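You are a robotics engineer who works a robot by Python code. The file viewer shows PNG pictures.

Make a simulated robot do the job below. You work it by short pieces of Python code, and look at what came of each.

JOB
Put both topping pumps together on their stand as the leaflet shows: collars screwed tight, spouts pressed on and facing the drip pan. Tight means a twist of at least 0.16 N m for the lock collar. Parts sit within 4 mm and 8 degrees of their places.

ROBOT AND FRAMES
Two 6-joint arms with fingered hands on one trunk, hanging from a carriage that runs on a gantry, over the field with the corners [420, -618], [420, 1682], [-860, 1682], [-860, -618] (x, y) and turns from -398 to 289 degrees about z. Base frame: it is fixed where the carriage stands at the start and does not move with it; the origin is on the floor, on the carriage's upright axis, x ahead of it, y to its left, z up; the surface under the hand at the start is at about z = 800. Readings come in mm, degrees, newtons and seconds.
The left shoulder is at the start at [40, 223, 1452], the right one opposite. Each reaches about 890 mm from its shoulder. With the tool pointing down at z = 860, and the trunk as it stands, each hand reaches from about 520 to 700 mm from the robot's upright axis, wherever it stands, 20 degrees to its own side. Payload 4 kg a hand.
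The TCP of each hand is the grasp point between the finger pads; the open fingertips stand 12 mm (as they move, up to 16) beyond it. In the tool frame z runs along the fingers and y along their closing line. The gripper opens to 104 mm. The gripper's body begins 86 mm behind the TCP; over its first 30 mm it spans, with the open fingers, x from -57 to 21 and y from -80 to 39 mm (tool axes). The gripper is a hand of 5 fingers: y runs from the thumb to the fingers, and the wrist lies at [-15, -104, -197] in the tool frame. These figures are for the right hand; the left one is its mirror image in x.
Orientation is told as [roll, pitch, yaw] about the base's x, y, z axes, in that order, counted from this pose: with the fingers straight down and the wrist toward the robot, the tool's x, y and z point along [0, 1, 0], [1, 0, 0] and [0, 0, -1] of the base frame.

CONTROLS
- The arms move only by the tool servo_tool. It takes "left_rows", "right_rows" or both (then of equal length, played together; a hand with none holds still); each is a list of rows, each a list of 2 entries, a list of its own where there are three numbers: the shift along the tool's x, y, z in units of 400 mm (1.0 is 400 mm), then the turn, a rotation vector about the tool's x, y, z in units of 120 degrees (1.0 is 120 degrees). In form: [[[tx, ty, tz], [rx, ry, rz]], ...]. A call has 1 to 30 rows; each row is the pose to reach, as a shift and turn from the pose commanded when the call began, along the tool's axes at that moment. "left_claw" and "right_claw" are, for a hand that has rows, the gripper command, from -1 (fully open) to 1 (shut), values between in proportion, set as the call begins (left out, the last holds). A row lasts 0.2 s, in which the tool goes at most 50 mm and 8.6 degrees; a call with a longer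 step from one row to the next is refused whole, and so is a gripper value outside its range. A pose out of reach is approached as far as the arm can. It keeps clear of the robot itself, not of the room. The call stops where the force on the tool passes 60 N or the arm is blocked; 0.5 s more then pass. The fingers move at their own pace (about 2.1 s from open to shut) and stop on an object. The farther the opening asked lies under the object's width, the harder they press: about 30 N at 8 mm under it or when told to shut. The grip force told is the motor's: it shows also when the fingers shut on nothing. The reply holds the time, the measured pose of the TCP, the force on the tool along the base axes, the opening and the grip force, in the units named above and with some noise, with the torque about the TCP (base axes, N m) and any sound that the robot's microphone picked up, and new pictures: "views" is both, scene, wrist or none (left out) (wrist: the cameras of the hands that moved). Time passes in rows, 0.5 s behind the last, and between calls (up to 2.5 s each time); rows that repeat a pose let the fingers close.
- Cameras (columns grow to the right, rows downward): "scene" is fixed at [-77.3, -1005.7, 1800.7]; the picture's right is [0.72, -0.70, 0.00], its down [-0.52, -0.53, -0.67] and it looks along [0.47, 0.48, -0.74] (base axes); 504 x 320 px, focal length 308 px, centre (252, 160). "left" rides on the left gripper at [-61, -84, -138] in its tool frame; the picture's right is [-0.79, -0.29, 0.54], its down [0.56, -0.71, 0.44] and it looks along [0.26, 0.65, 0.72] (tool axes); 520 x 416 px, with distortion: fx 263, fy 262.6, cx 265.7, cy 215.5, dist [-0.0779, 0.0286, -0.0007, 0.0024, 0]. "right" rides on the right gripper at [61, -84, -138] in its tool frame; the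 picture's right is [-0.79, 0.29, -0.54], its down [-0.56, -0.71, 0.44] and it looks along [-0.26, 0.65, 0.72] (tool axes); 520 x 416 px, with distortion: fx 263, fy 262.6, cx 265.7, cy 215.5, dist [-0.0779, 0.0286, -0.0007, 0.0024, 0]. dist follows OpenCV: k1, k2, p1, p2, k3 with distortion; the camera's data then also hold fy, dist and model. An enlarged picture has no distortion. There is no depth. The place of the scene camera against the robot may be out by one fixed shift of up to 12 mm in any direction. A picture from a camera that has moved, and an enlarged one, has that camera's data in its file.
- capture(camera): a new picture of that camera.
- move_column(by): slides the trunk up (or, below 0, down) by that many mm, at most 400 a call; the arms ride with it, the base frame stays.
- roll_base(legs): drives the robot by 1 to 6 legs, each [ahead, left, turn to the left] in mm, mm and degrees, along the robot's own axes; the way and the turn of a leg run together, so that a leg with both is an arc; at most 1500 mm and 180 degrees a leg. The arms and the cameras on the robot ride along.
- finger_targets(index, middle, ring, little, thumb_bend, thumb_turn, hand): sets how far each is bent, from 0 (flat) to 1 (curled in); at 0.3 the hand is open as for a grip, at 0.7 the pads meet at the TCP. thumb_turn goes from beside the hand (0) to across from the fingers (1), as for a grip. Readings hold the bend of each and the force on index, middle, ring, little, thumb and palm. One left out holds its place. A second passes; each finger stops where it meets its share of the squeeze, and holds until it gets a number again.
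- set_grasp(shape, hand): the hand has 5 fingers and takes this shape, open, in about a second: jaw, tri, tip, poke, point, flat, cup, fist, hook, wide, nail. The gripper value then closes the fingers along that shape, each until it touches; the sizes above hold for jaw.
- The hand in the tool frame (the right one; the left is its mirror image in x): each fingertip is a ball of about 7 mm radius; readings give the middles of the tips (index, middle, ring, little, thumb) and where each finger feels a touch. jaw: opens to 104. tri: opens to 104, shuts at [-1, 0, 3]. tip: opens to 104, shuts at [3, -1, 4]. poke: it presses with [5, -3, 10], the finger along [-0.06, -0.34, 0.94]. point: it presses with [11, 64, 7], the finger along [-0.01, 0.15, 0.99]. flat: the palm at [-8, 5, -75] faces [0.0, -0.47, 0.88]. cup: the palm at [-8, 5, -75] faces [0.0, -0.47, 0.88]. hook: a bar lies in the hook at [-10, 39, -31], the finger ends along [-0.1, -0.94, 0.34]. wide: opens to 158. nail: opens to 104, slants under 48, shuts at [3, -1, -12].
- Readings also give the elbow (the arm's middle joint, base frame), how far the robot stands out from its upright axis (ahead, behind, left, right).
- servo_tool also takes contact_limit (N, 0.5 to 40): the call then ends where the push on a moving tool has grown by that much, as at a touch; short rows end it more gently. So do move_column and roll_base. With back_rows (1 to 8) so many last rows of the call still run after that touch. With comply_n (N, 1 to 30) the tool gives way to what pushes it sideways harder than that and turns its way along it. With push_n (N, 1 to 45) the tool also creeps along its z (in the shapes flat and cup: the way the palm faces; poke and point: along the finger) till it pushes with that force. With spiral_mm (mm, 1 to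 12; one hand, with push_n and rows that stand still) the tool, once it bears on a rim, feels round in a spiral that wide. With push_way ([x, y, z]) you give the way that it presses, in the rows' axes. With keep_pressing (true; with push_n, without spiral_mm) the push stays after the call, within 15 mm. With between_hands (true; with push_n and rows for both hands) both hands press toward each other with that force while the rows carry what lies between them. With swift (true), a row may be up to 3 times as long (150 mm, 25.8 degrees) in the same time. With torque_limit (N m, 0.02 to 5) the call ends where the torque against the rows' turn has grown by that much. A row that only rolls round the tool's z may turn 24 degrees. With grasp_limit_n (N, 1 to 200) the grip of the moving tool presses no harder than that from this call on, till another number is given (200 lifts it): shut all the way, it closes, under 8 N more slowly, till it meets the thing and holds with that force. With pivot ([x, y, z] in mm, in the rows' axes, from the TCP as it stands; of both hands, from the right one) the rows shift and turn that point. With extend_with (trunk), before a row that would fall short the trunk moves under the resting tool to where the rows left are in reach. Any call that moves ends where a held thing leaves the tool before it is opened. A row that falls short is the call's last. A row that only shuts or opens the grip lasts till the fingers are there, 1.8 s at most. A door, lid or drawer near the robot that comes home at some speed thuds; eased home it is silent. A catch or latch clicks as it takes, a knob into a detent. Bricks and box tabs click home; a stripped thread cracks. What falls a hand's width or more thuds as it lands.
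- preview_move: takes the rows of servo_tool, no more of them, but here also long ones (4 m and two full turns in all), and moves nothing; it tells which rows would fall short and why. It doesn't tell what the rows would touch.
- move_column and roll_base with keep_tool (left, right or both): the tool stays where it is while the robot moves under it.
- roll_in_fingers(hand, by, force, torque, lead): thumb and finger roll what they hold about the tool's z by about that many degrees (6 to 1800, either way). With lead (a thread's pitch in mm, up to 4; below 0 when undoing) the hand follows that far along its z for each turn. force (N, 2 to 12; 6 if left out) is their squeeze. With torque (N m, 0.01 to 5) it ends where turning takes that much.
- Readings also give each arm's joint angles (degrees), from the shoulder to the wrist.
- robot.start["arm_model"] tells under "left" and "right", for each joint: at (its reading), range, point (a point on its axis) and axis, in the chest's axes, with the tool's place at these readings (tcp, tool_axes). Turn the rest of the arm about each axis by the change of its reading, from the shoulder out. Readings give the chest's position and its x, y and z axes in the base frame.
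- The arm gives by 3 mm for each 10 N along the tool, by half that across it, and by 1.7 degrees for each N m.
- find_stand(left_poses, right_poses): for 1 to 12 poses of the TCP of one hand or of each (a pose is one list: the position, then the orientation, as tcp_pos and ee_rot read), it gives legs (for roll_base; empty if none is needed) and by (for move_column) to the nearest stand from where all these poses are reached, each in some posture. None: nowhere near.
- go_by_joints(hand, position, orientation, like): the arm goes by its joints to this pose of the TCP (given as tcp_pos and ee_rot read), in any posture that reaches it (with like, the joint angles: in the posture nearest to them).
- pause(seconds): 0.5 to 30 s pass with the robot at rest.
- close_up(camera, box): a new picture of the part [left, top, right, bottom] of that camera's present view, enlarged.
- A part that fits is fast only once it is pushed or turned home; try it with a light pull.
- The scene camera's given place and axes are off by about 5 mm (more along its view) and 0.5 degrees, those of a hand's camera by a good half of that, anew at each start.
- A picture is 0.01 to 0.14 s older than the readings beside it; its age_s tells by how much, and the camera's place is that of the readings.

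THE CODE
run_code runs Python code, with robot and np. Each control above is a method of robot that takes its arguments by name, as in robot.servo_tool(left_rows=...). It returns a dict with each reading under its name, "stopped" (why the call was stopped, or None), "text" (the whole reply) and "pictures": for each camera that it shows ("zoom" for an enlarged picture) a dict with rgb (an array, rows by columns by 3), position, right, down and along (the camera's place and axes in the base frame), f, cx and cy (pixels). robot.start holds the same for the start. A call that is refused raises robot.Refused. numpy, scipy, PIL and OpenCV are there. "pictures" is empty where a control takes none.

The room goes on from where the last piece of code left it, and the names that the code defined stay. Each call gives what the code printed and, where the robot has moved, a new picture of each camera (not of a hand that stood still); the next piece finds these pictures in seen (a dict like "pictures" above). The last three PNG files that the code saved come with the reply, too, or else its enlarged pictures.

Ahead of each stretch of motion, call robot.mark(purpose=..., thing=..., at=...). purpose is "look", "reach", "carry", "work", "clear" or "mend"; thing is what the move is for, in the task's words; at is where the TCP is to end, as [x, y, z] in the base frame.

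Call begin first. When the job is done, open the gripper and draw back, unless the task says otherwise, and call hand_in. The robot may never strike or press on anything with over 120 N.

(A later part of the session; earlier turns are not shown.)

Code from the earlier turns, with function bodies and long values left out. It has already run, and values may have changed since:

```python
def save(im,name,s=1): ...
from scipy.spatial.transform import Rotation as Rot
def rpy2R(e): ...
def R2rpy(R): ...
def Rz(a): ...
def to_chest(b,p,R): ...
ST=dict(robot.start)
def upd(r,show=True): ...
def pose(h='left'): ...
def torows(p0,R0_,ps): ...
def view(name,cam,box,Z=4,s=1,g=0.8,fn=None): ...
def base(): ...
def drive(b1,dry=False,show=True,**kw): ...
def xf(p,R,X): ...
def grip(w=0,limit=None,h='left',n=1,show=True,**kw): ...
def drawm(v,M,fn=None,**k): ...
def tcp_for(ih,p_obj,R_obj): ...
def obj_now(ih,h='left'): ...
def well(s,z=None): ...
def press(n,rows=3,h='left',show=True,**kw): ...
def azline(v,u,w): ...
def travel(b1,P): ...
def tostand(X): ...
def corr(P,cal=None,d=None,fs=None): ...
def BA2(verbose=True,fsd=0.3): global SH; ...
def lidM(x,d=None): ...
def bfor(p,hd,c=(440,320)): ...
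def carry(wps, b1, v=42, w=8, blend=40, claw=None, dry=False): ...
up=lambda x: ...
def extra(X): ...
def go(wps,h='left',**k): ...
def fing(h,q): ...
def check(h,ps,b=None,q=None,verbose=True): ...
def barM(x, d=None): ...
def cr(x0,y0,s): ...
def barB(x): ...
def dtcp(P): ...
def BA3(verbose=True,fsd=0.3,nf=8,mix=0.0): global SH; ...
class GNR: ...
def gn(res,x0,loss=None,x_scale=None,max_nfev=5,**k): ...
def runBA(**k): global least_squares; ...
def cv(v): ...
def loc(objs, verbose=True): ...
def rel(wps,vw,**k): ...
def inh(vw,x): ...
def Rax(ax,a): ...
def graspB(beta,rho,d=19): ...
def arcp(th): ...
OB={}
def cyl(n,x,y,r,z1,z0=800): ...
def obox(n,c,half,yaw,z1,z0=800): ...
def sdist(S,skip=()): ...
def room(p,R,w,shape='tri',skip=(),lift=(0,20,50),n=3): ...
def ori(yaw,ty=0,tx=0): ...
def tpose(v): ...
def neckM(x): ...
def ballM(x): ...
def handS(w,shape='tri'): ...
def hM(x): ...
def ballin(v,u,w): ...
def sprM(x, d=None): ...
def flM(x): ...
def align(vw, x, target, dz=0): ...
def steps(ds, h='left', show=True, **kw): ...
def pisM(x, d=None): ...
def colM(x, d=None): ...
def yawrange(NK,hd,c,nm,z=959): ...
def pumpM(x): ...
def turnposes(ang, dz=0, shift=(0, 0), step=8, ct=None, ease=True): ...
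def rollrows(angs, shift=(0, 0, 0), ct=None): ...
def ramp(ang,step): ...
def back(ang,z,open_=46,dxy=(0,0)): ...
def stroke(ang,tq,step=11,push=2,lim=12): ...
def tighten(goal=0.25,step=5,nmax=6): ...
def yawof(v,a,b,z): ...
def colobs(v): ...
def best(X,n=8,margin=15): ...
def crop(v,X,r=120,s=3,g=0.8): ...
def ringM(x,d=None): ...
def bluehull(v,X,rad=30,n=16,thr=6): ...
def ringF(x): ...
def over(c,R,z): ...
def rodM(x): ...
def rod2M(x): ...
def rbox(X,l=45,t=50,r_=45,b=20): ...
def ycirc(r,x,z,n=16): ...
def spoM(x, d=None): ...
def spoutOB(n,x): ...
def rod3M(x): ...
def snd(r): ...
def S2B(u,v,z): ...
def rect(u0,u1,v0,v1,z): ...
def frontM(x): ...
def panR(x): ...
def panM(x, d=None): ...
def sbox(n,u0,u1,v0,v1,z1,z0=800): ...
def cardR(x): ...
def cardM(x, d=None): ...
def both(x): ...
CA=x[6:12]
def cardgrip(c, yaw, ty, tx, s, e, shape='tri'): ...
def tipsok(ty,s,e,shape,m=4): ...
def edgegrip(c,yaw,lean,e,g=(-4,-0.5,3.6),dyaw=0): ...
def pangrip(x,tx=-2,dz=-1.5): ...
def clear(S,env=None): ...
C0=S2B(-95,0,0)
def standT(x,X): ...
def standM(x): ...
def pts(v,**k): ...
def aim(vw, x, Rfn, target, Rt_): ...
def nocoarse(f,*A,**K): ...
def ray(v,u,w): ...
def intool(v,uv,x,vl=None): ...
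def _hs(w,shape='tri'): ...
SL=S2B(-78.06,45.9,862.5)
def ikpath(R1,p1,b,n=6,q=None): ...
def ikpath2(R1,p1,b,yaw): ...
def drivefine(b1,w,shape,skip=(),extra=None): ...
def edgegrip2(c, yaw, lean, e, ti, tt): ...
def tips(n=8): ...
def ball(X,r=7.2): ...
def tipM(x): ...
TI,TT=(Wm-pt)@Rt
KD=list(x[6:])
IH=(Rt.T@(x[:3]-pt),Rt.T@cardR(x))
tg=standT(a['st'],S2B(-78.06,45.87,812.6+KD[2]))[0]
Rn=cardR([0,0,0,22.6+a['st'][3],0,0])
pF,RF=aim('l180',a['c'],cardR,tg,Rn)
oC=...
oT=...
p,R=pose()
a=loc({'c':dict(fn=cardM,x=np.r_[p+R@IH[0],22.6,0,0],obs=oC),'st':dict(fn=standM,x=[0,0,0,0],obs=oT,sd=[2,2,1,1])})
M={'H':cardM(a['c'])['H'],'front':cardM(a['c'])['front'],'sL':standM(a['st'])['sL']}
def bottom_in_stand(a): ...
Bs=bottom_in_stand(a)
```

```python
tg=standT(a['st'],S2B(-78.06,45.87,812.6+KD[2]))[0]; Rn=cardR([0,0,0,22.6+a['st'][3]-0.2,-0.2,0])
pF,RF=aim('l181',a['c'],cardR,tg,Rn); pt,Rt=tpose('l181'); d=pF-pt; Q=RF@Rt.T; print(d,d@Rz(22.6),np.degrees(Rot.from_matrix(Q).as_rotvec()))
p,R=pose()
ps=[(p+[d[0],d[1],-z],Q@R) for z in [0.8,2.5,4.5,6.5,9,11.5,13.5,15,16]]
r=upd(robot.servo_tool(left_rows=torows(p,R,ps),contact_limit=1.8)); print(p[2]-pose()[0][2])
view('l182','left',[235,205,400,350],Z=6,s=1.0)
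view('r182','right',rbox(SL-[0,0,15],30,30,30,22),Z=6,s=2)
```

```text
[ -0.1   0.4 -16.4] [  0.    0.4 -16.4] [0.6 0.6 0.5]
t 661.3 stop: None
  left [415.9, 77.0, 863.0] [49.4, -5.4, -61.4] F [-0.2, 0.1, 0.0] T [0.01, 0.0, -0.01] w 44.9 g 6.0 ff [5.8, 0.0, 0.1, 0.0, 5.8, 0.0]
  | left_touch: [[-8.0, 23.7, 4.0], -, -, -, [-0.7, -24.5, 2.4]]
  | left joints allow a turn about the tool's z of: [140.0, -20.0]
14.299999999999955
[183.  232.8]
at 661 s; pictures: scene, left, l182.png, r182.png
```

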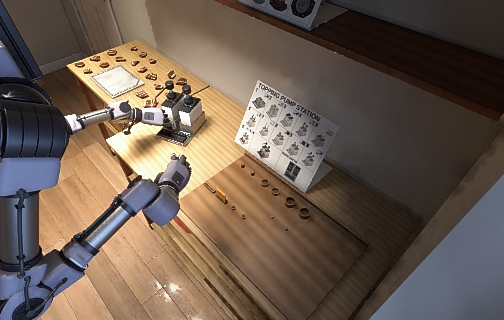

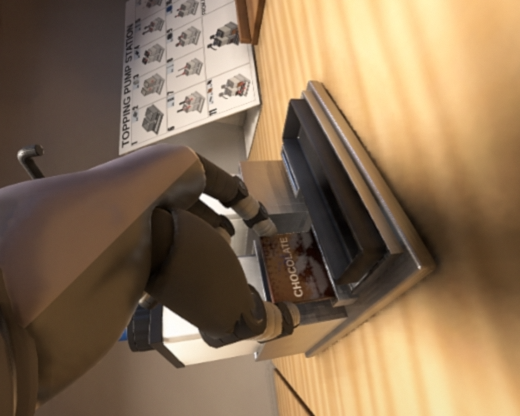

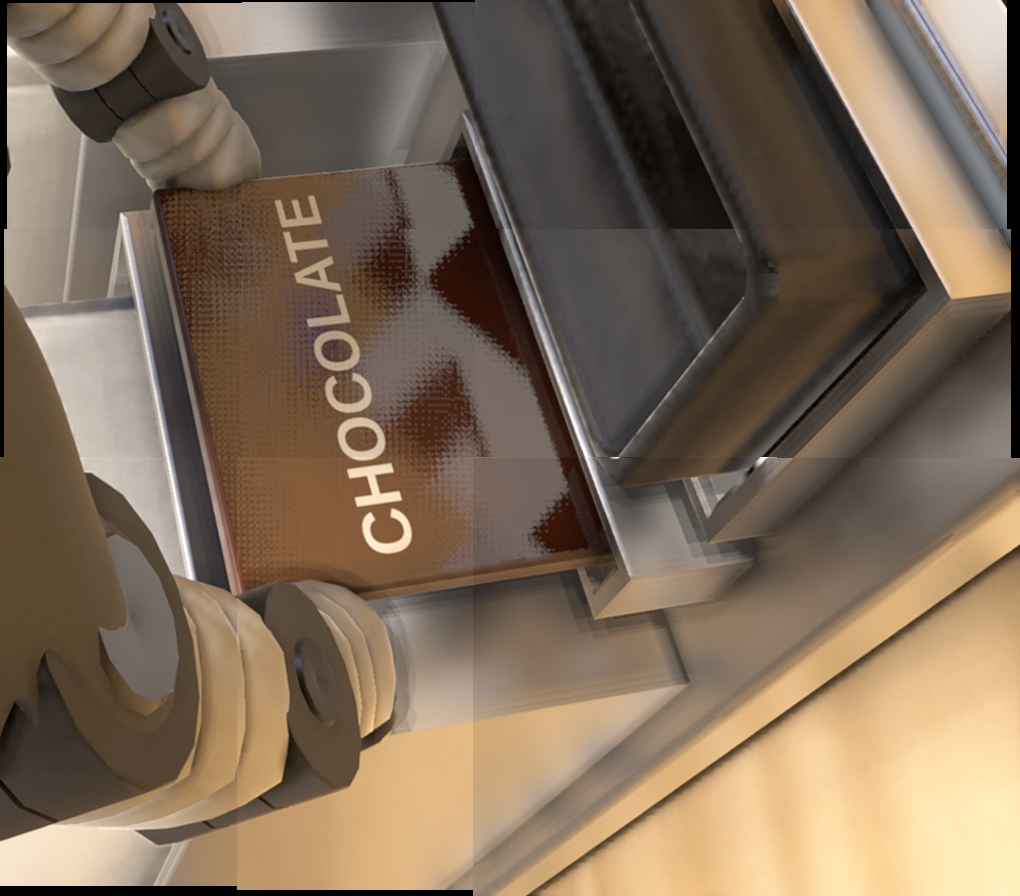

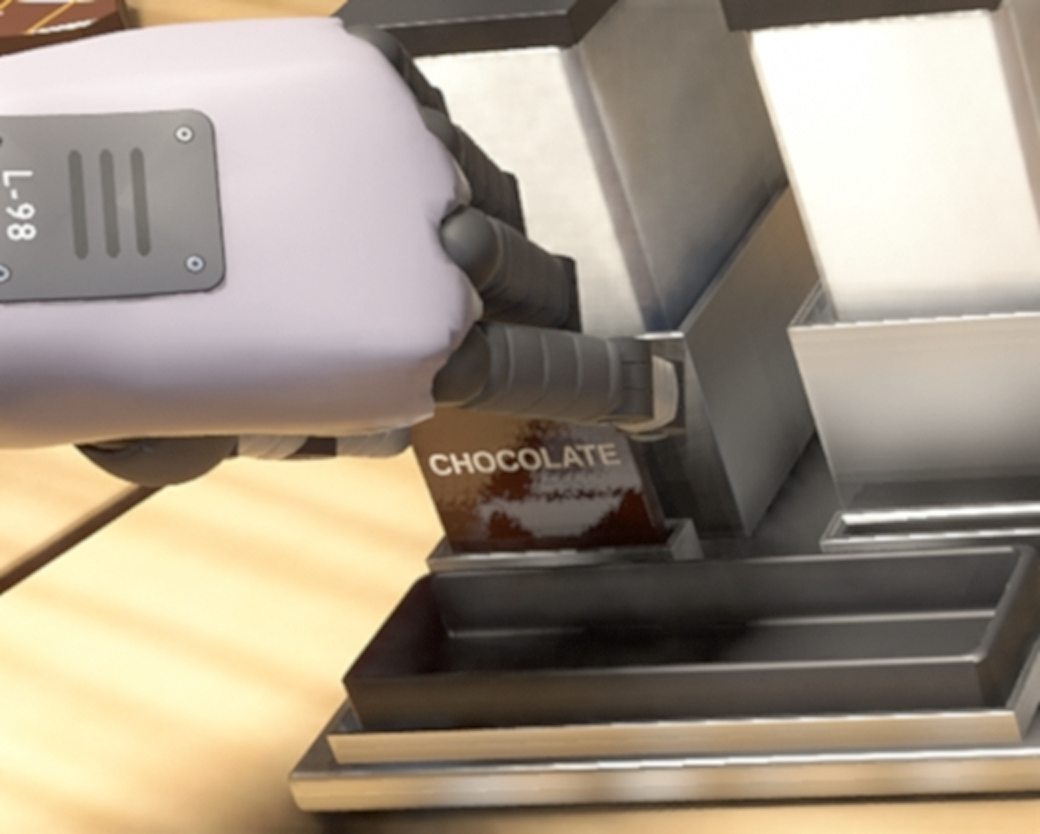

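```python
print(list(OB.keys()))
print(pose(), base())
print('CA',CA,'KD',KD,'IH',IH)
```

```text
['leaflet', 'h1', 'h2', 'peg1', 'peg2', 'bh1', 'bh2', 'rail', 'car', 'chH', 'caH', 'seat1', 'seat2', 'spR', 'tubeR', 'spL', 'tubeL', 'wellL', 'jarL', 'lidL', 'slotL', 'colL', 'wellR', 'jarR', 'lidR', 'slotR', 'colR', 'plate', 'panS']
(array([415.9,  77. , 863. ]), array([[ 0.5,  0.5,  0.7],
       [ 0.4, -0.9,  0.3],
       [ 0.8,  0.1, -0.6]])) [-110.9 -239.1   -1.3 1451.6]
CA [ 334.  -407.8  862.4    0.1   -0.2   -0.3] KD [np.float64(49.40196915071739), np.float64(3.5979386458964573), np.float64(49.57559828628032)] IH (array([ 1. , -0.1, -1.2]), array([[ 0.6,  0.1,  0.8],
       [ 0.1, -1. ,  0.1],
       [ 0.8,  0. , -0.6]]))
at 661 s; pictures: none, as the robot has not moved
```

```python
P=view('k1','left',[200,170,420,350],Z=4,s=1)
```

```text
at 661 s; pictures: k1.png
```

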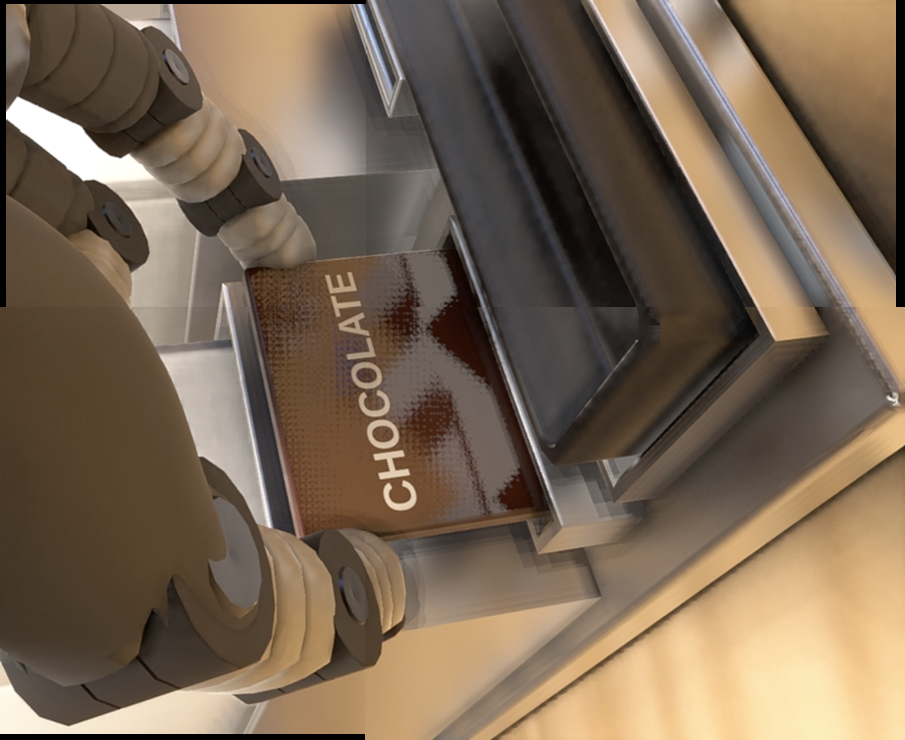

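```python
p,R=pose()
robot.mark(purpose='carry',thing='chocolate card',at=[float(p[0]),float(p[1]),float(p[2]-2)])
r=steps([[0,0,-1],[0,0,-2]],contact_limit=1.5); print(snd(r))
p,R=pose()
pB=p+Rz(22.6)@np.array([-40,0,32.])
print(room(p,R,56,'tip',lift=(0,10,22)), room(pB,R,56,'tip',lift=(0,)))
robot.mark(purpose='clear',thing='chocolate card',at=[float(v) for v in pB])
r=grip(57,n=2); print(snd(r)); print(ST.get('left_fingertips'), [k for k in ST if 'left' in k])
P=view('k2','left',[200,170,420,350],Z=4,s=1)
```

```text
t 662.1 stop: None
  left [417.2, 76.7, 860.5] [49.5, -5.4, -61.6] F [-0.4, 0.8, 1.3] T [0.01, 0.04, -0.04] w 44.9 g 6.3 ff [5.9, 0.0, 0.0, 0.0, 5.9, 0.0]
  | left_touch: [[-7.5, 24.1, 3.8], -, -, -, [-1.0, -24.9, 2.6]]
  | left joints allow a turn about the tool's z of: [140.0, -20.0]
[]
[(9.1, 'wellL'), (14.3, 'lidL'), (16.4, 'jarL')] [(30.1, 'tubeL'), (48.4, 'panS'), (53.0, 'wellL')]
t 663.6 stop: None
  left [417.1, 76.8, 860.4] [49.4, -5.4, -61.6] F [-0.2, -0.3, -0.2] T [0.0, 0.03, 0.01] w 58.6 g 0.1 ff [0.0, 0.0, 0.0, 0.1, 0.0, 0.1]
  | left joints allow a turn about the tool's z of: [140.0, -20.0]
[]
[[-8.7, 34.9, 3.6], [9.8, -4.8, -47.7], [26.5, -6.7, -56.1], [42.1, -9.7, -61.9], [0.4, -37.7, 3.2]] ['left_tcp_pos', 'left_ee_rot', 'left_contact_force', 'left_wrist_torque', 'left_gripper_width', 'left_gripper_force', 'left_shape', 'left_bend', 'left_finger forces', 'left_fingertips', 'left_joint angles', 'left_elbow', 'trunk travel left (down, up)', "left joints allow a turn about the tool's z of", 'left_mean force', 'left_touch', 'stopped in row 11 (left hand)', 'stopped in row 6 (left hand)', 'stopped in row 7 (left hand)', 'stopped in row 18 (left hand)', 'stopped in row 19 (left hand)', 'stopped in row 8 (left hand)', 'stopped in row 5 (left hand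)', 'stopped in row 22 (left hand)', 'stopped in row 10 (left hand)', 'stopped in row 4 (left hand)', 'stopped in row 3 (left hand)']
at 664 s; pictures: scene, left, k2.png
```

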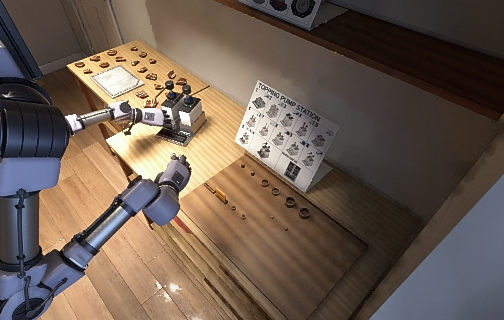

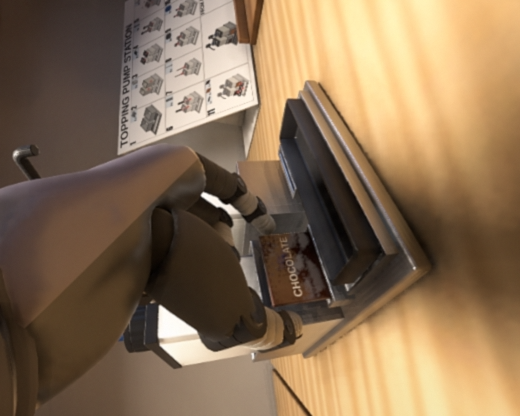

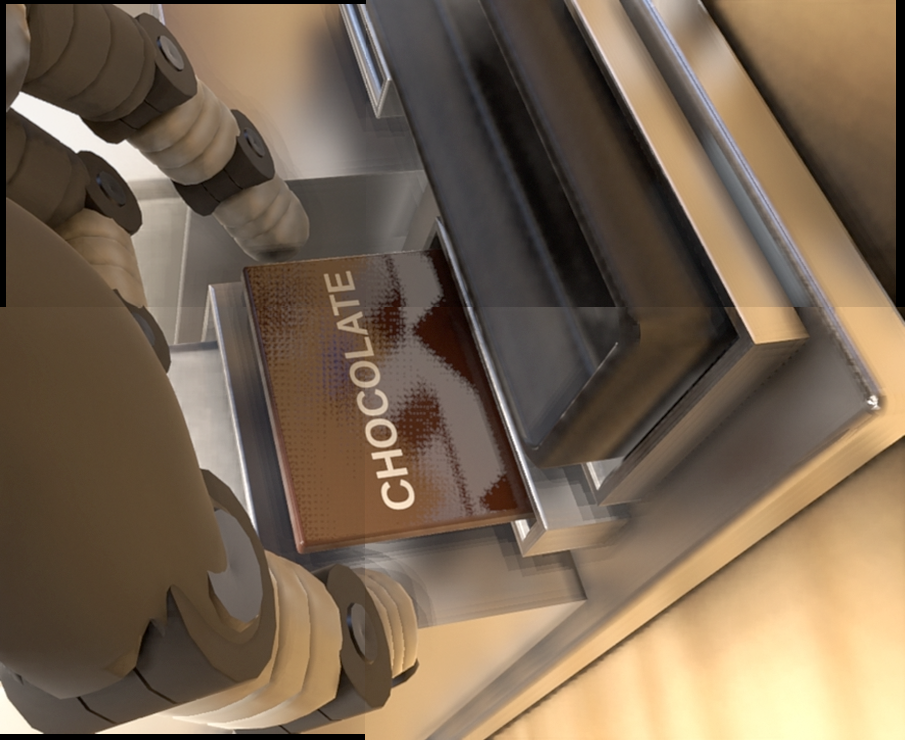

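```python
sbox('cardL',-80.1,-76,45.9-24.8,45.9+24.8,862.3,812)
p,R=pose()
pA=p+Rz(22.6)@np.array([-8,0,16.]); pB=p+Rz(22.6)@np.array([-42,0,34.])
for t in (0,.25,.5,.75,1): print(t,room(p+(pA-p)*t,R,58,'tip',lift=(0,)),room(pA+(pB-pA)*t,R,58,'tip',lift=(0,)))
r=nocoarse(go,[(pA,R),(pB,R)],v=14,w=4,blend=6,acc=6); print(snd(r))
b=bfor(CA,-25,(480,320)); print(b)
print(drivefine(b,58,'tip')); nocoarse(drive,b,dry=True)
P=view('k3','left',[220,170,400,350],Z=4,s=1)
```

```text
0 [(2.9, 'cardL'), (9.3, 'wellL'), (14.6, 'lidL')] [(7.7, 'cardL'), (17.8, 'wellL'), (22.3, 'lidL')]
0.25 [(2.9, 'cardL'), (11.2, 'wellL'), (16.3, 'lidL')] [(14.5, 'cardL'), (24.1, 'tubeL'), (27.1, 'wellL')]
0.5 [(3.2, 'cardL'), (13.2, 'wellL'), (18.3, 'lidL')] [(22.6, 'cardL'), (24.7, 'tubeL'), (36.6, 'wellL')]
0.75 [(4.9, 'cardL'), (15.2, 'wellL'), (20.3, 'lidL')] [(27.9, 'tubeL'), (31.4, 'cardL'), (45.9, 'panS')]
1 [(7.7, 'cardL'), (17.8, 'wellL'), (22.3, 'lidL')] [(30.1, 'tubeL'), (40.5, 'cardL'), (50.4, 'panS')]
t 665.2 stop: None
  left [378.6, 60.9, 895.0] [49.4, -5.4, -61.6] F [-1.4, 0.0, 0.4] T [0.03, -0.02, 0.0] w 58.7 g 0.1 ff [0.0, 0.1, 0.0, 0.1, 0.0, 0.0]
  | left joints allow a turn about the tool's z of: [130.0, -40.0]
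   err [0.3 0.2 0.6] ang 0.00
[]
[-236.2 -494.9  -25.  1453. ]
((20.1, 'car'), (20.3, 'car'))
leg [ -64.3 -279.6  -23.7] {'left': (77.0, 'table', 19), 'right': (130.0, 'side', 13)} ymin -495 tcp max x 386 end [ 332.6 -417.2  895. ]
at 665 s; pictures: scene, left, k3.png
```

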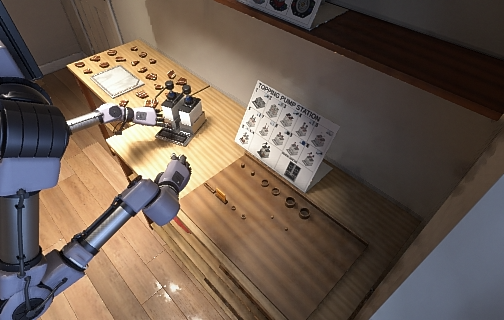

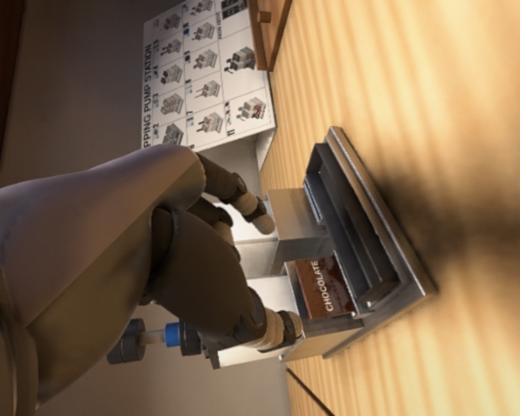

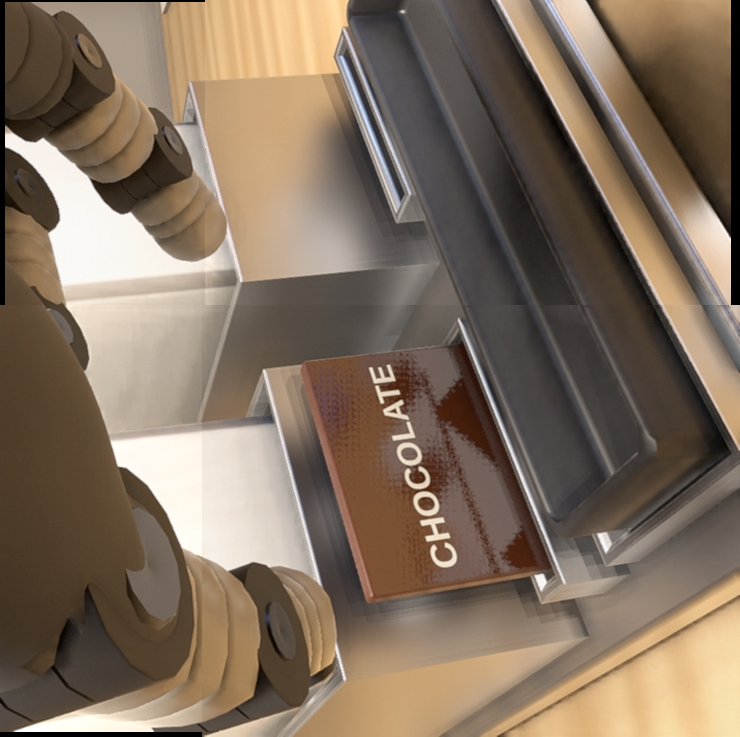

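```python
c=to_chest(base(),*pose())[0]; print(c)
b=bfor(CA[:3]+np.array([-6,-1,0]),-24,(c[0],c[1])); print(b)
print(drivefine(b,58,'tip'),drivefine(b,58,'tip',skip=('car',)))
robot.mark(purpose='reach',thing='caramel card',at=[334.8,-408.9,861.0])
r=nocoarse(drive,b,show=False); print(r['stopped'],snd(r),pose()[0],ST['left_ee_rot'],base())
P=view('m1','left',[205,190,380,400],Z=6,s=.85)
bx=rbox(CA[:3]+np.array([0,0,-25]),35,35,35,35); P=view('m2','right',bx,Z=6,s=1.5)
```

```text
[ 482.7  310.8 -556.6]
[-239.3 -496.4  -24.  1453. ]
((19.3, 'car'), (22.0, 'car')) ((29.4, 'tubeL'), (58.0, 'caH'))
leg [ -69.5 -281.   -22.7] {'left': (77.0, 'table', 19), 'right': (130.0, 'side', 13)} ymin -496 tcp max x 383 end [ 328.  -408.8  895. ]
None [] [ 327.1 -413.5  895.5] [49.5, -5.4, -84.3] [-239.6 -502.6  -23.9 1452.1]
[176.9 243.3]
at 667 s; pictures: scene, right, left, m1.png, m2.png
```

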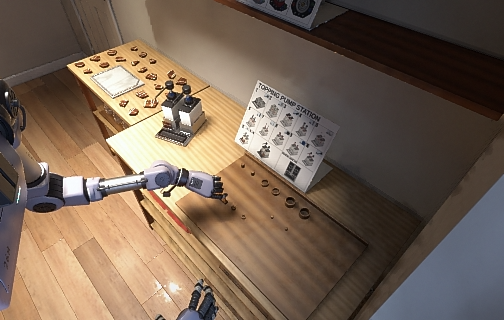

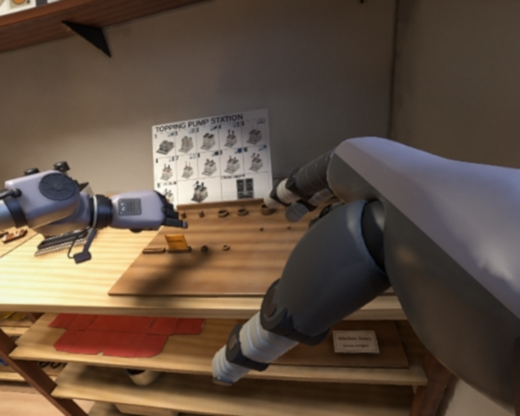

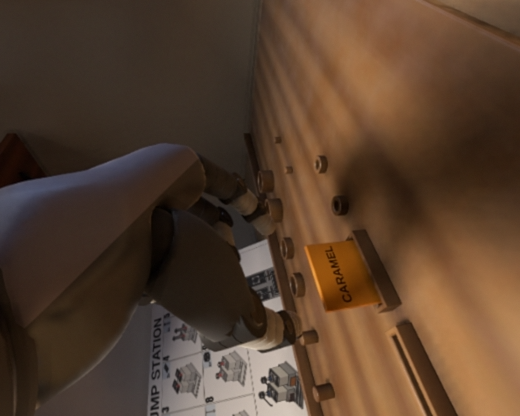

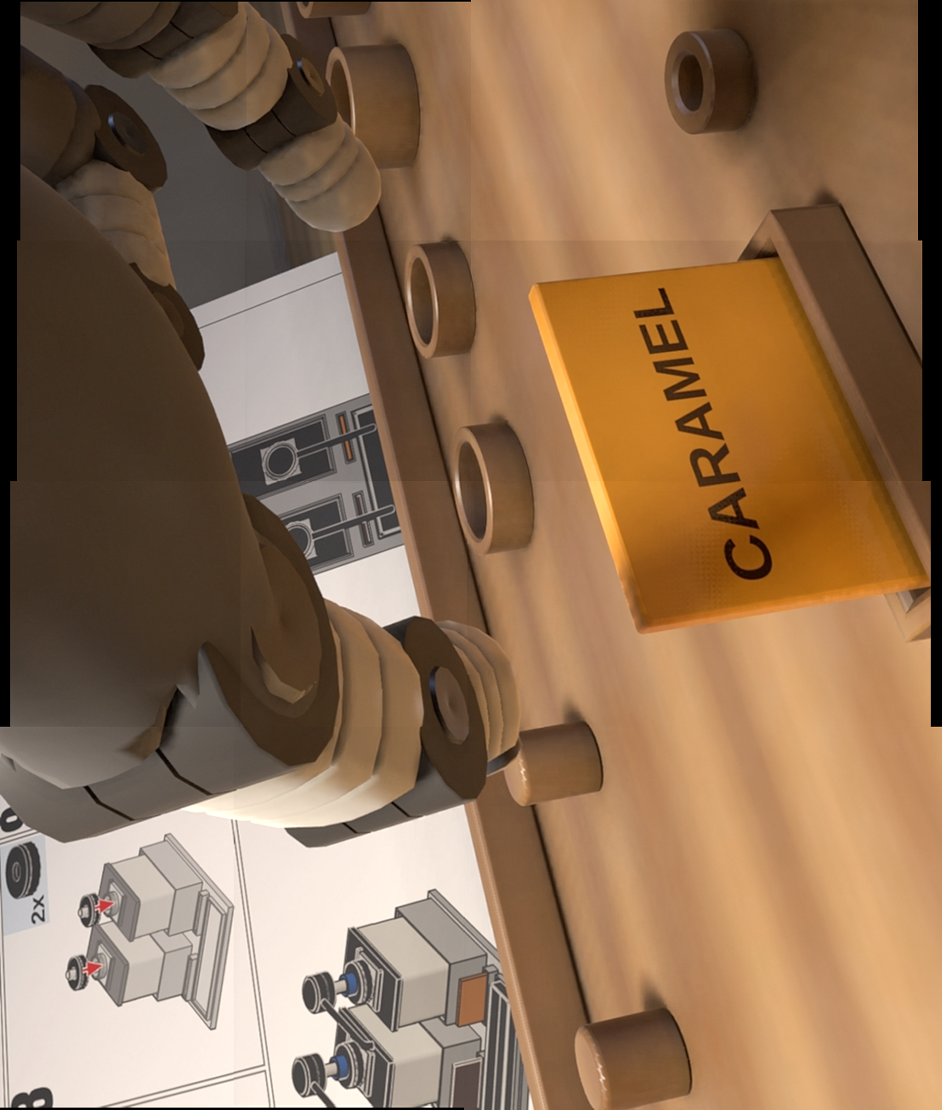

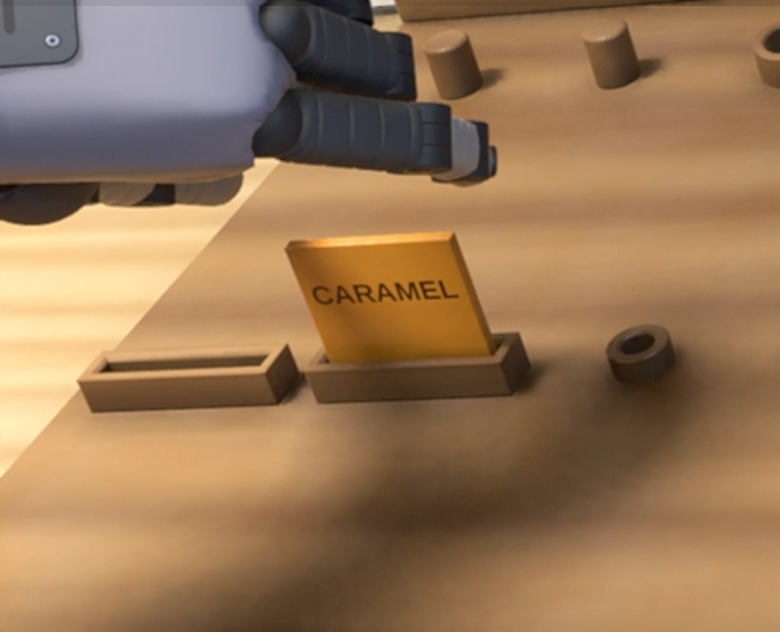

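```python
obs=pts('m1',tfr=(540,283),tbr=(529,290),tbl=(638,633))+[('m1','H',[(600,277),(680,268),(760,259),(700,624),(800,606),(880,594),(550,355),(580,450),(610,548)])]
obs+=pts('m2',tfl=(286,249),tbl=(291,240),tbr=(455,231))+[('m2','H',[(300,287),(320,340),(470,275),(487,325),(370,236)])]
a=loc({'c':dict(fn=cardM,x=np.array(CA,float),obs=obs,sd=[4,4,2,2,1,1])})
i1=drawm('m1',cardM(a['c']),s=2,crop=[480,230,940,670]); save(i1,'o1.png')
i2=drawm('m2',cardM(a['c']),s=3,crop=[260,200,540,410]); save(i2,'o2.png')
```

```text
c [335.02, -408.15, 861.92, -0.3, 0.2, 0.16] sd [0.93, 0.67, 0.68, 0.61, 0.33, 0.7]
at 667 s; pictures: o1.png, o2.png
```

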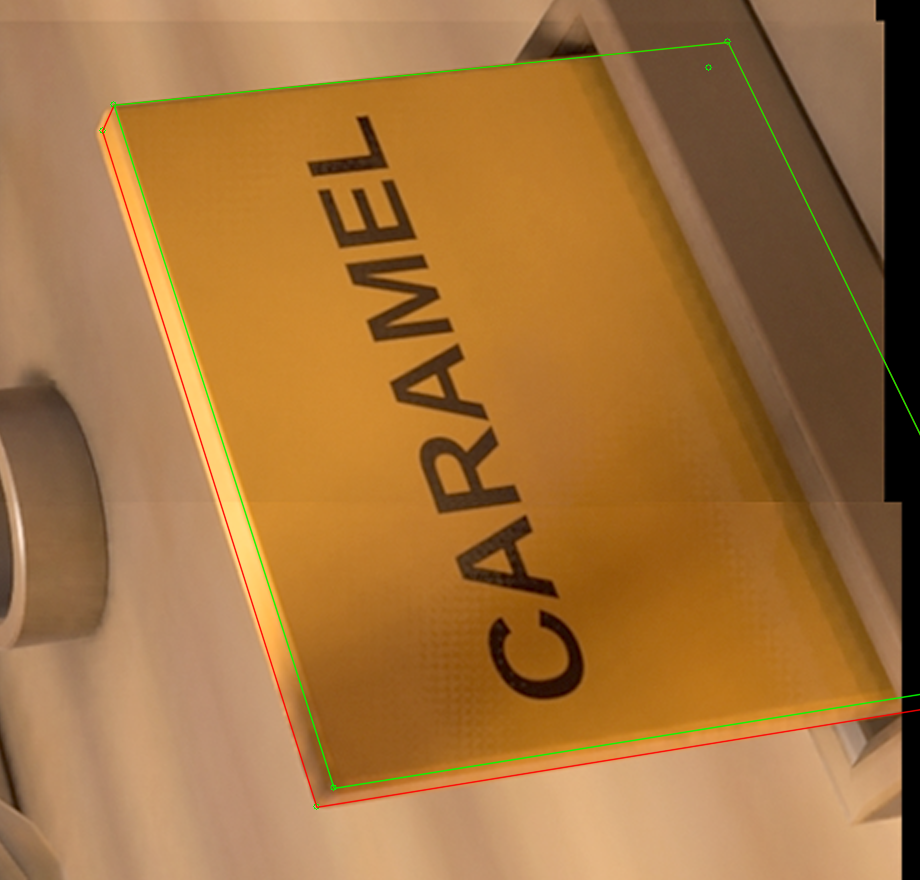

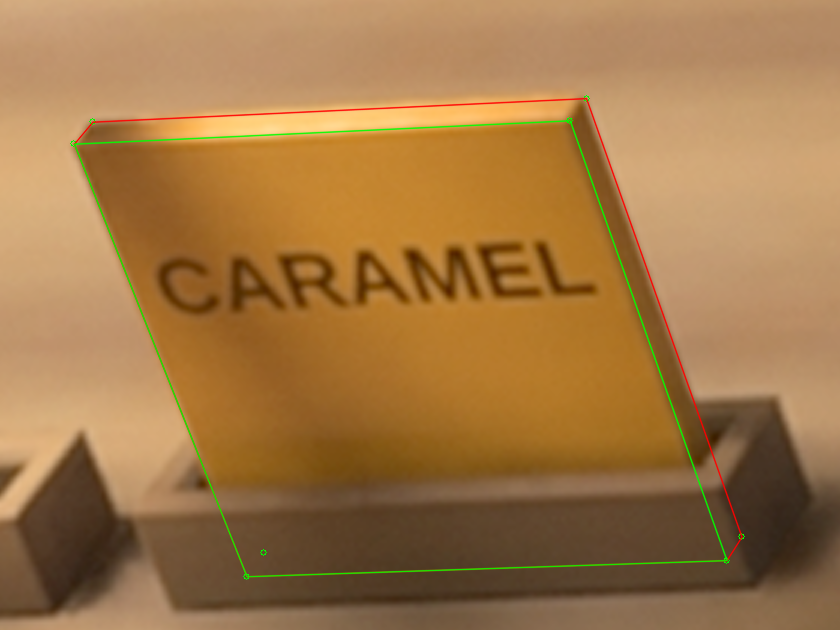

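```python
ca=a['c']; print(TI,TT)
pg,Rg=edgegrip2(ca[:3],-0.1,50,7.5,TI,TT); print(pg,pg-ca[:3],yawof(Rg) if False else '',Rg)
pg2=ca[:3]+np.array([0.8,-1.1,-1.5]); Rg2=rpy2R([49.8,-5.1,-85]); print(pg2,np.degrees(Rot.from_matrix(Rg2@Rg.T).as_rotvec()))
print(tpose('m1')[0],pose()[0])
ft=np.array(ST['left_fingertips']); print(xf(pg2,Rg2,ft[[0,4]])-ca[:3], xf(pg,Rg,ft[[0,4]])-ca[:3])
print(room(pg2,Rg2,58,'tip',lift=(0,),skip=('car',)))
```

```text
[-9.1 33.3  2.7] [ -0.3 -35.6   3.5]
[ 335.8 -408.8  860.1] [ 0.7 -0.6 -1.8]  [[ 0.6  0.1  0.8]
 [ 0.1 -1.   0. ]
 [ 0.8  0.1 -0.6]]
[ 335.8 -409.3  860.4] [ 0.  -0.  -0.1]
[ 326.3 -413.9  895.5] [ 327.1 -413.5  895.5]
[[  1.  -36.8  -7.3]
 [  0.2  36.4  -6.6]] [[  1.  -36.3  -7.6]
 [  0.1  36.9  -6.9]]
[(23.9, 'caH'), (25.2, 'chH'), (31.8, 'seat1')]
at 667 s; pictures: none, as the robot has not moved
```

```python
pg=(pg+pg2)/2
robot.mark(purpose='reach',thing='caramel card',at=[float(v) for v in pg])
r=rel([(pg+[0,0,16],Rg),(pg,Rg)],'m1',v=10,w=4,blend=4,acc=6,contact_limit=2); print(snd(r))
P=view('m3','left',[225,200,380,350],Z=6,s=1)
bx=rbox(CA[:3]+np.array([0,0,-15]),30,28,30,28); P=view('m4','right',bx,Z=6,s=1.8)
```

```text
t 670.0 stop: None
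  left [334.7, -407.4, 859.7] [49.8, -5.1, -85.0] F [0.2, 0.3, -0.2] T [0.01, 0.01, -0.05] w 58.7 g 0.0 ff [0.0, 0.0, 0.0, 0.0, 0.0, 0.1]
  | left joints allow a turn about the tool's z of: [140.0, -20.0]
   err [-1.9  1.2 -0.6] ang 0.07
[]
[174.5 240.3]
at 670 s; pictures: scene, left, m3.png, m4.png
```

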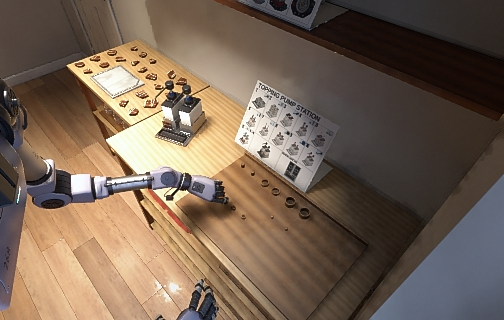

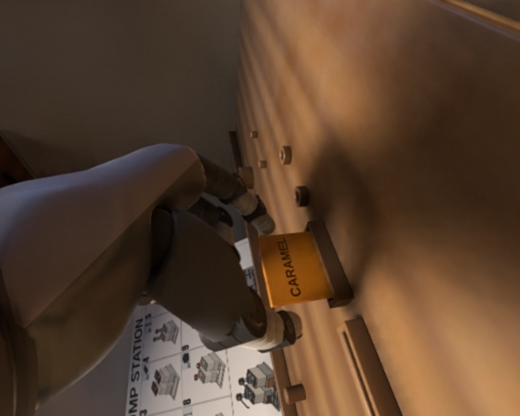

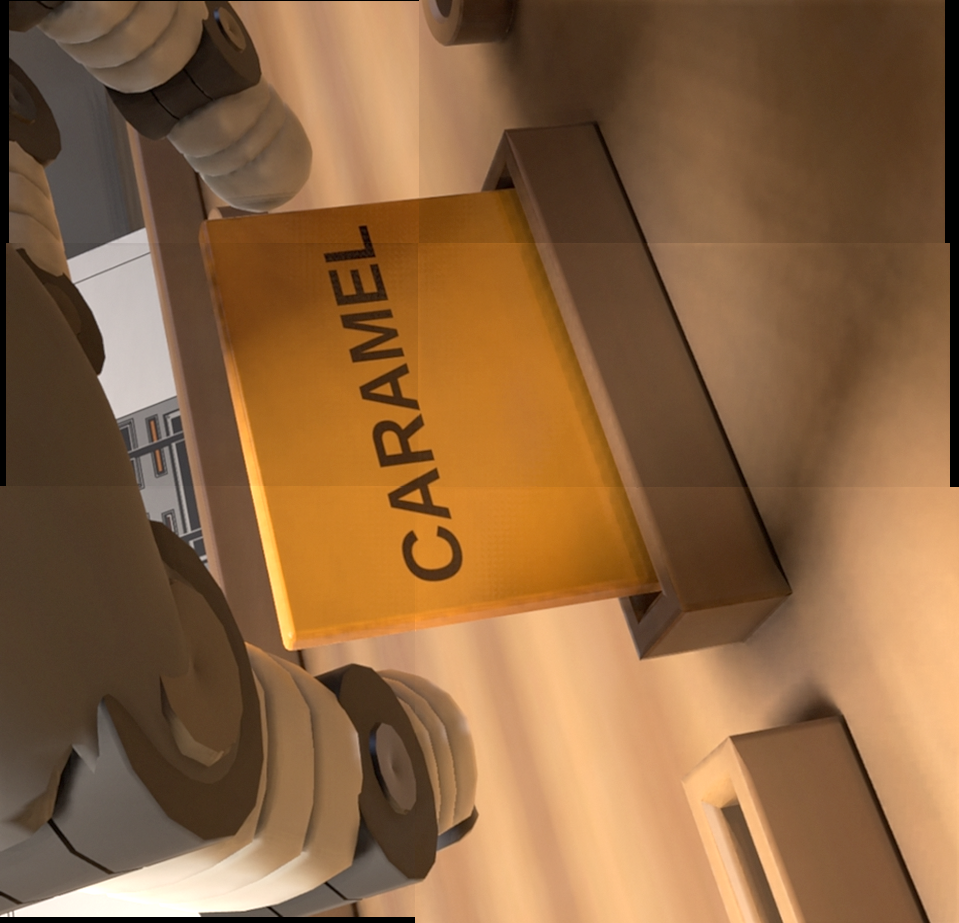

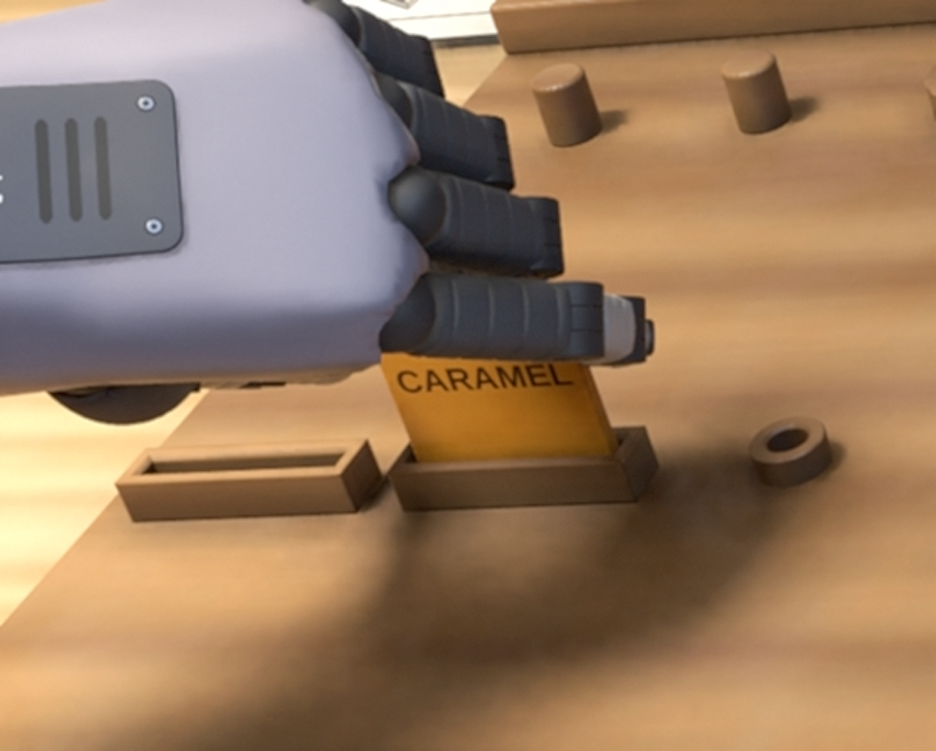

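```python
obs=pts('m3',tfr=(207,220),tbr=(198,233),tbl=(286,651))+[('m3','H',[(330,208),(400,200),(480,191),(360,641),(480,621),(600,600),(215,322),(239,433),(268,570)])]
obs+=[('m4','H',[(390,385),(407,435),(598,385),(612,432)])]
a=loc({'c':dict(fn=cardM,x=np.array(ca,float),obs=obs,sd=[2,2,1.5,1,0.7,0.7])})
pt,Rt=tpose('m3'); print(pt,pose()[0],'card in tool',Rt.T@(a['c'][:3]-pt),'IH',IH[0],'TCP-card',pt-a['c'][:3])
ft=np.array(ST['left_fingertips']); print((xf(pt,Rt,ft[[0,4]])-a['c'][:3])@cardR(a['c']))
i1=drawm('m3',cardM(a['c']),s=1.5,crop=[150,120,760,720]); save(i1,'o1.png')
```

```text
c [334.72, -407.87, 862.14, -0.55, 0.1, 0.22] sd [0.88, 0.67, 0.68, 0.61, 0.31, 0.59]
[ 334.9 -407.8  859.2] [ 334.7 -407.4  859.7] card in tool [ 2.1  0.3 -2. ] IH [ 1.  -0.1 -1.2] TCP-card [ 0.2  0.1 -2.9]
[[  0.9 -35.6  -8.7]
 [ -0.8  37.5  -8.1]]
at 670 s; pictures: o1.png
```

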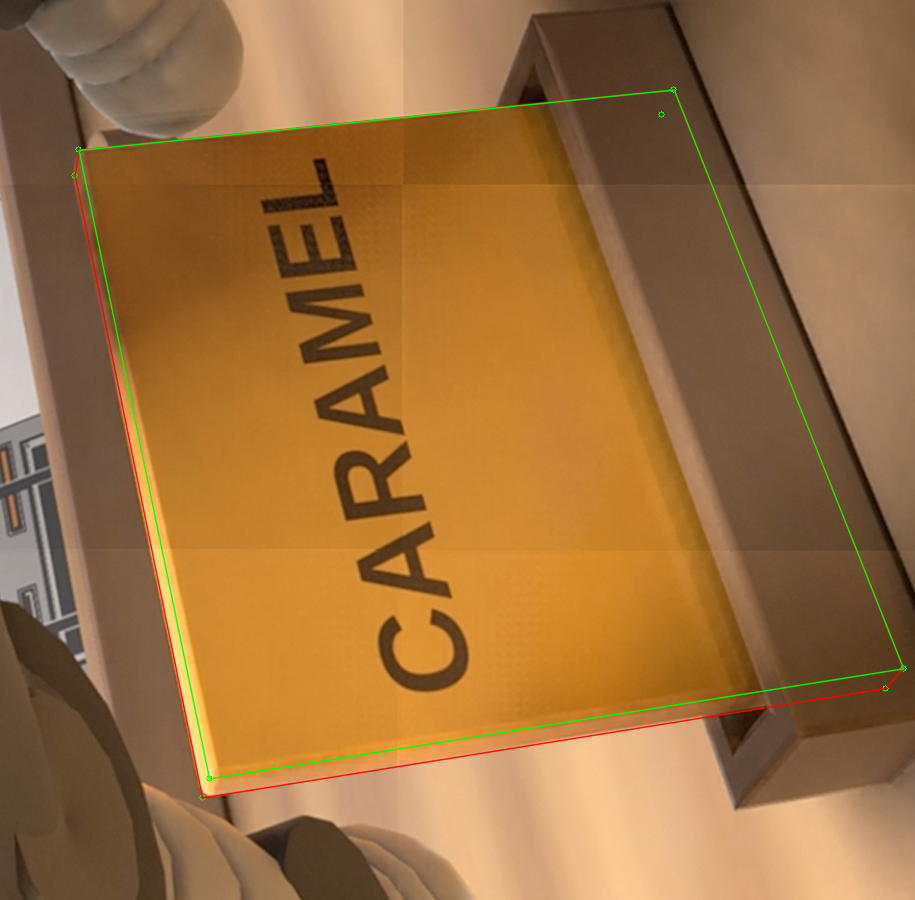

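```python
r=grip(0,limit=6,n=5); print(snd(r))
P=view('m5','left',[225,200,380,350],Z=6,s=1)
```

```text
t 672.1 stop: None
  left [334.7, -407.8, 859.7] [49.8, -5.1, -84.9] F [0.2, -0.6, 0.6] T [-0.06, -0.01, -0.03] w 45.0 g 6.1 ff [5.7, 0.0, 0.1, 0.0, 5.2, 0.1]
  | left_touch: [[-6.6, 23.2, 4.0], -, -, -, [0.6, -25.6, 3.3]]
  | left joints allow a turn about the tool's z of: [140.0, -20.0]
[]
at 672 s; pictures: scene, left, m5.png
```

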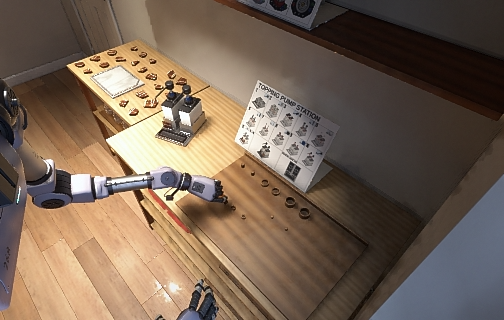

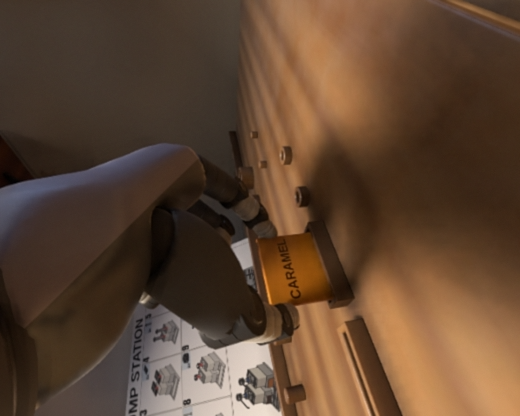

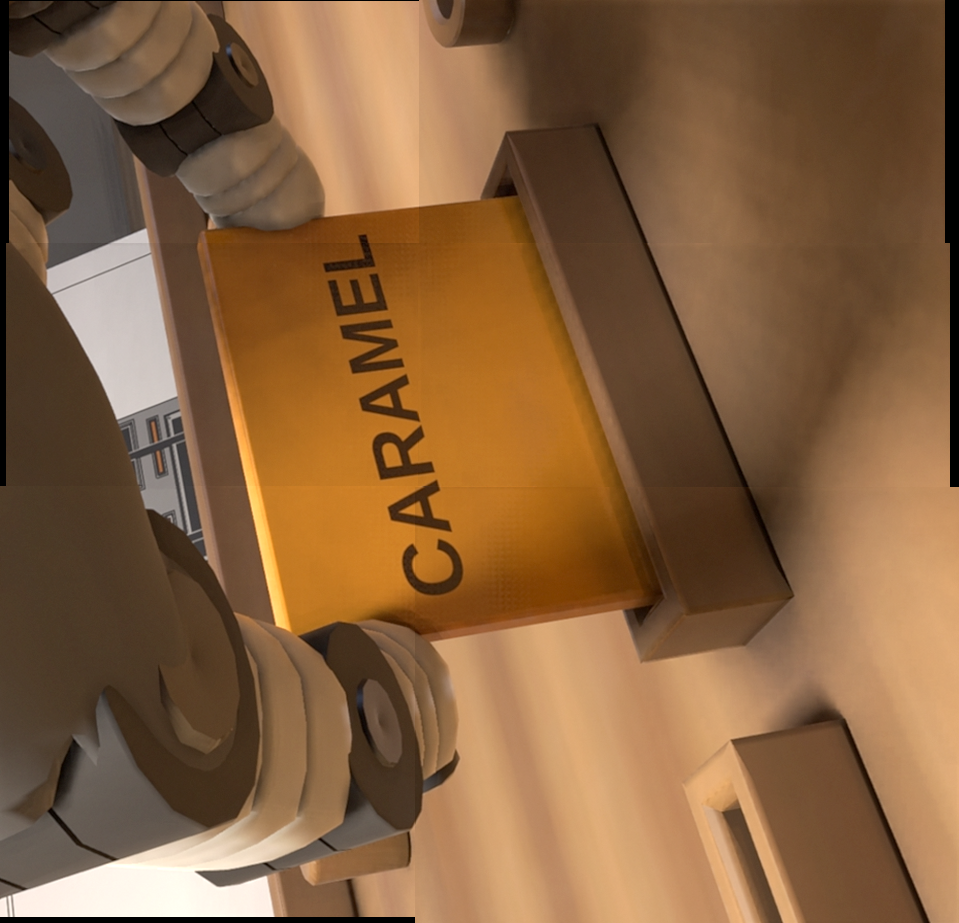

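```python
OB.pop('car',None)
pS=S2B(-78.06,-45.87,860.0)
robot.mark(purpose='carry',thing='caramel card',at=[float(v) for v in pS])
r=steps([[0,0,z] for z in (2,6,12,20,29,36)],contact_limit=4); print(snd(r))
c=to_chest(base(),*pose())[0]; b=bfor(S2B(-120,-46,0),base()[2]+22.6,(c[0],c[1])); print(b)
print(drivefine(b,45,'tip')); nocoarse(drive,b,dry=True)
P=view('m6','left',[225,200,380,350],Z=6,s=1)
```

```text
t 674.2 stop: None
  left [335.8, -408.0, 895.0] [49.7, -5.1, -84.9] F [-0.1, 0.0, 0.1] T [0.0, 0.01, 0.0] w 44.9 g 5.9 ff [5.4, 0.0, 0.0, 0.1, 5.4, 0.0]
  | left_touch: [[-7.6, 23.0, 4.1], -, -, -, [-0.7, -27.5, 2.5]]
  | left joints allow a turn about the tool's z of: [120.0, -30.0]
[]
[ -83.8 -333.5   -1.3 1453. ]
((32.9, 'tubeR'), (32.9, 'tubeR'))
leg [117.5 201.7  22.6] {'left': (77.0, 'table', 19), 'right': (123.0, 'side', 13)} ymin -504 tcp max x 413 end [412.5 -23.4 895. ]
at 674 s; pictures: scene, left, m6.png
```

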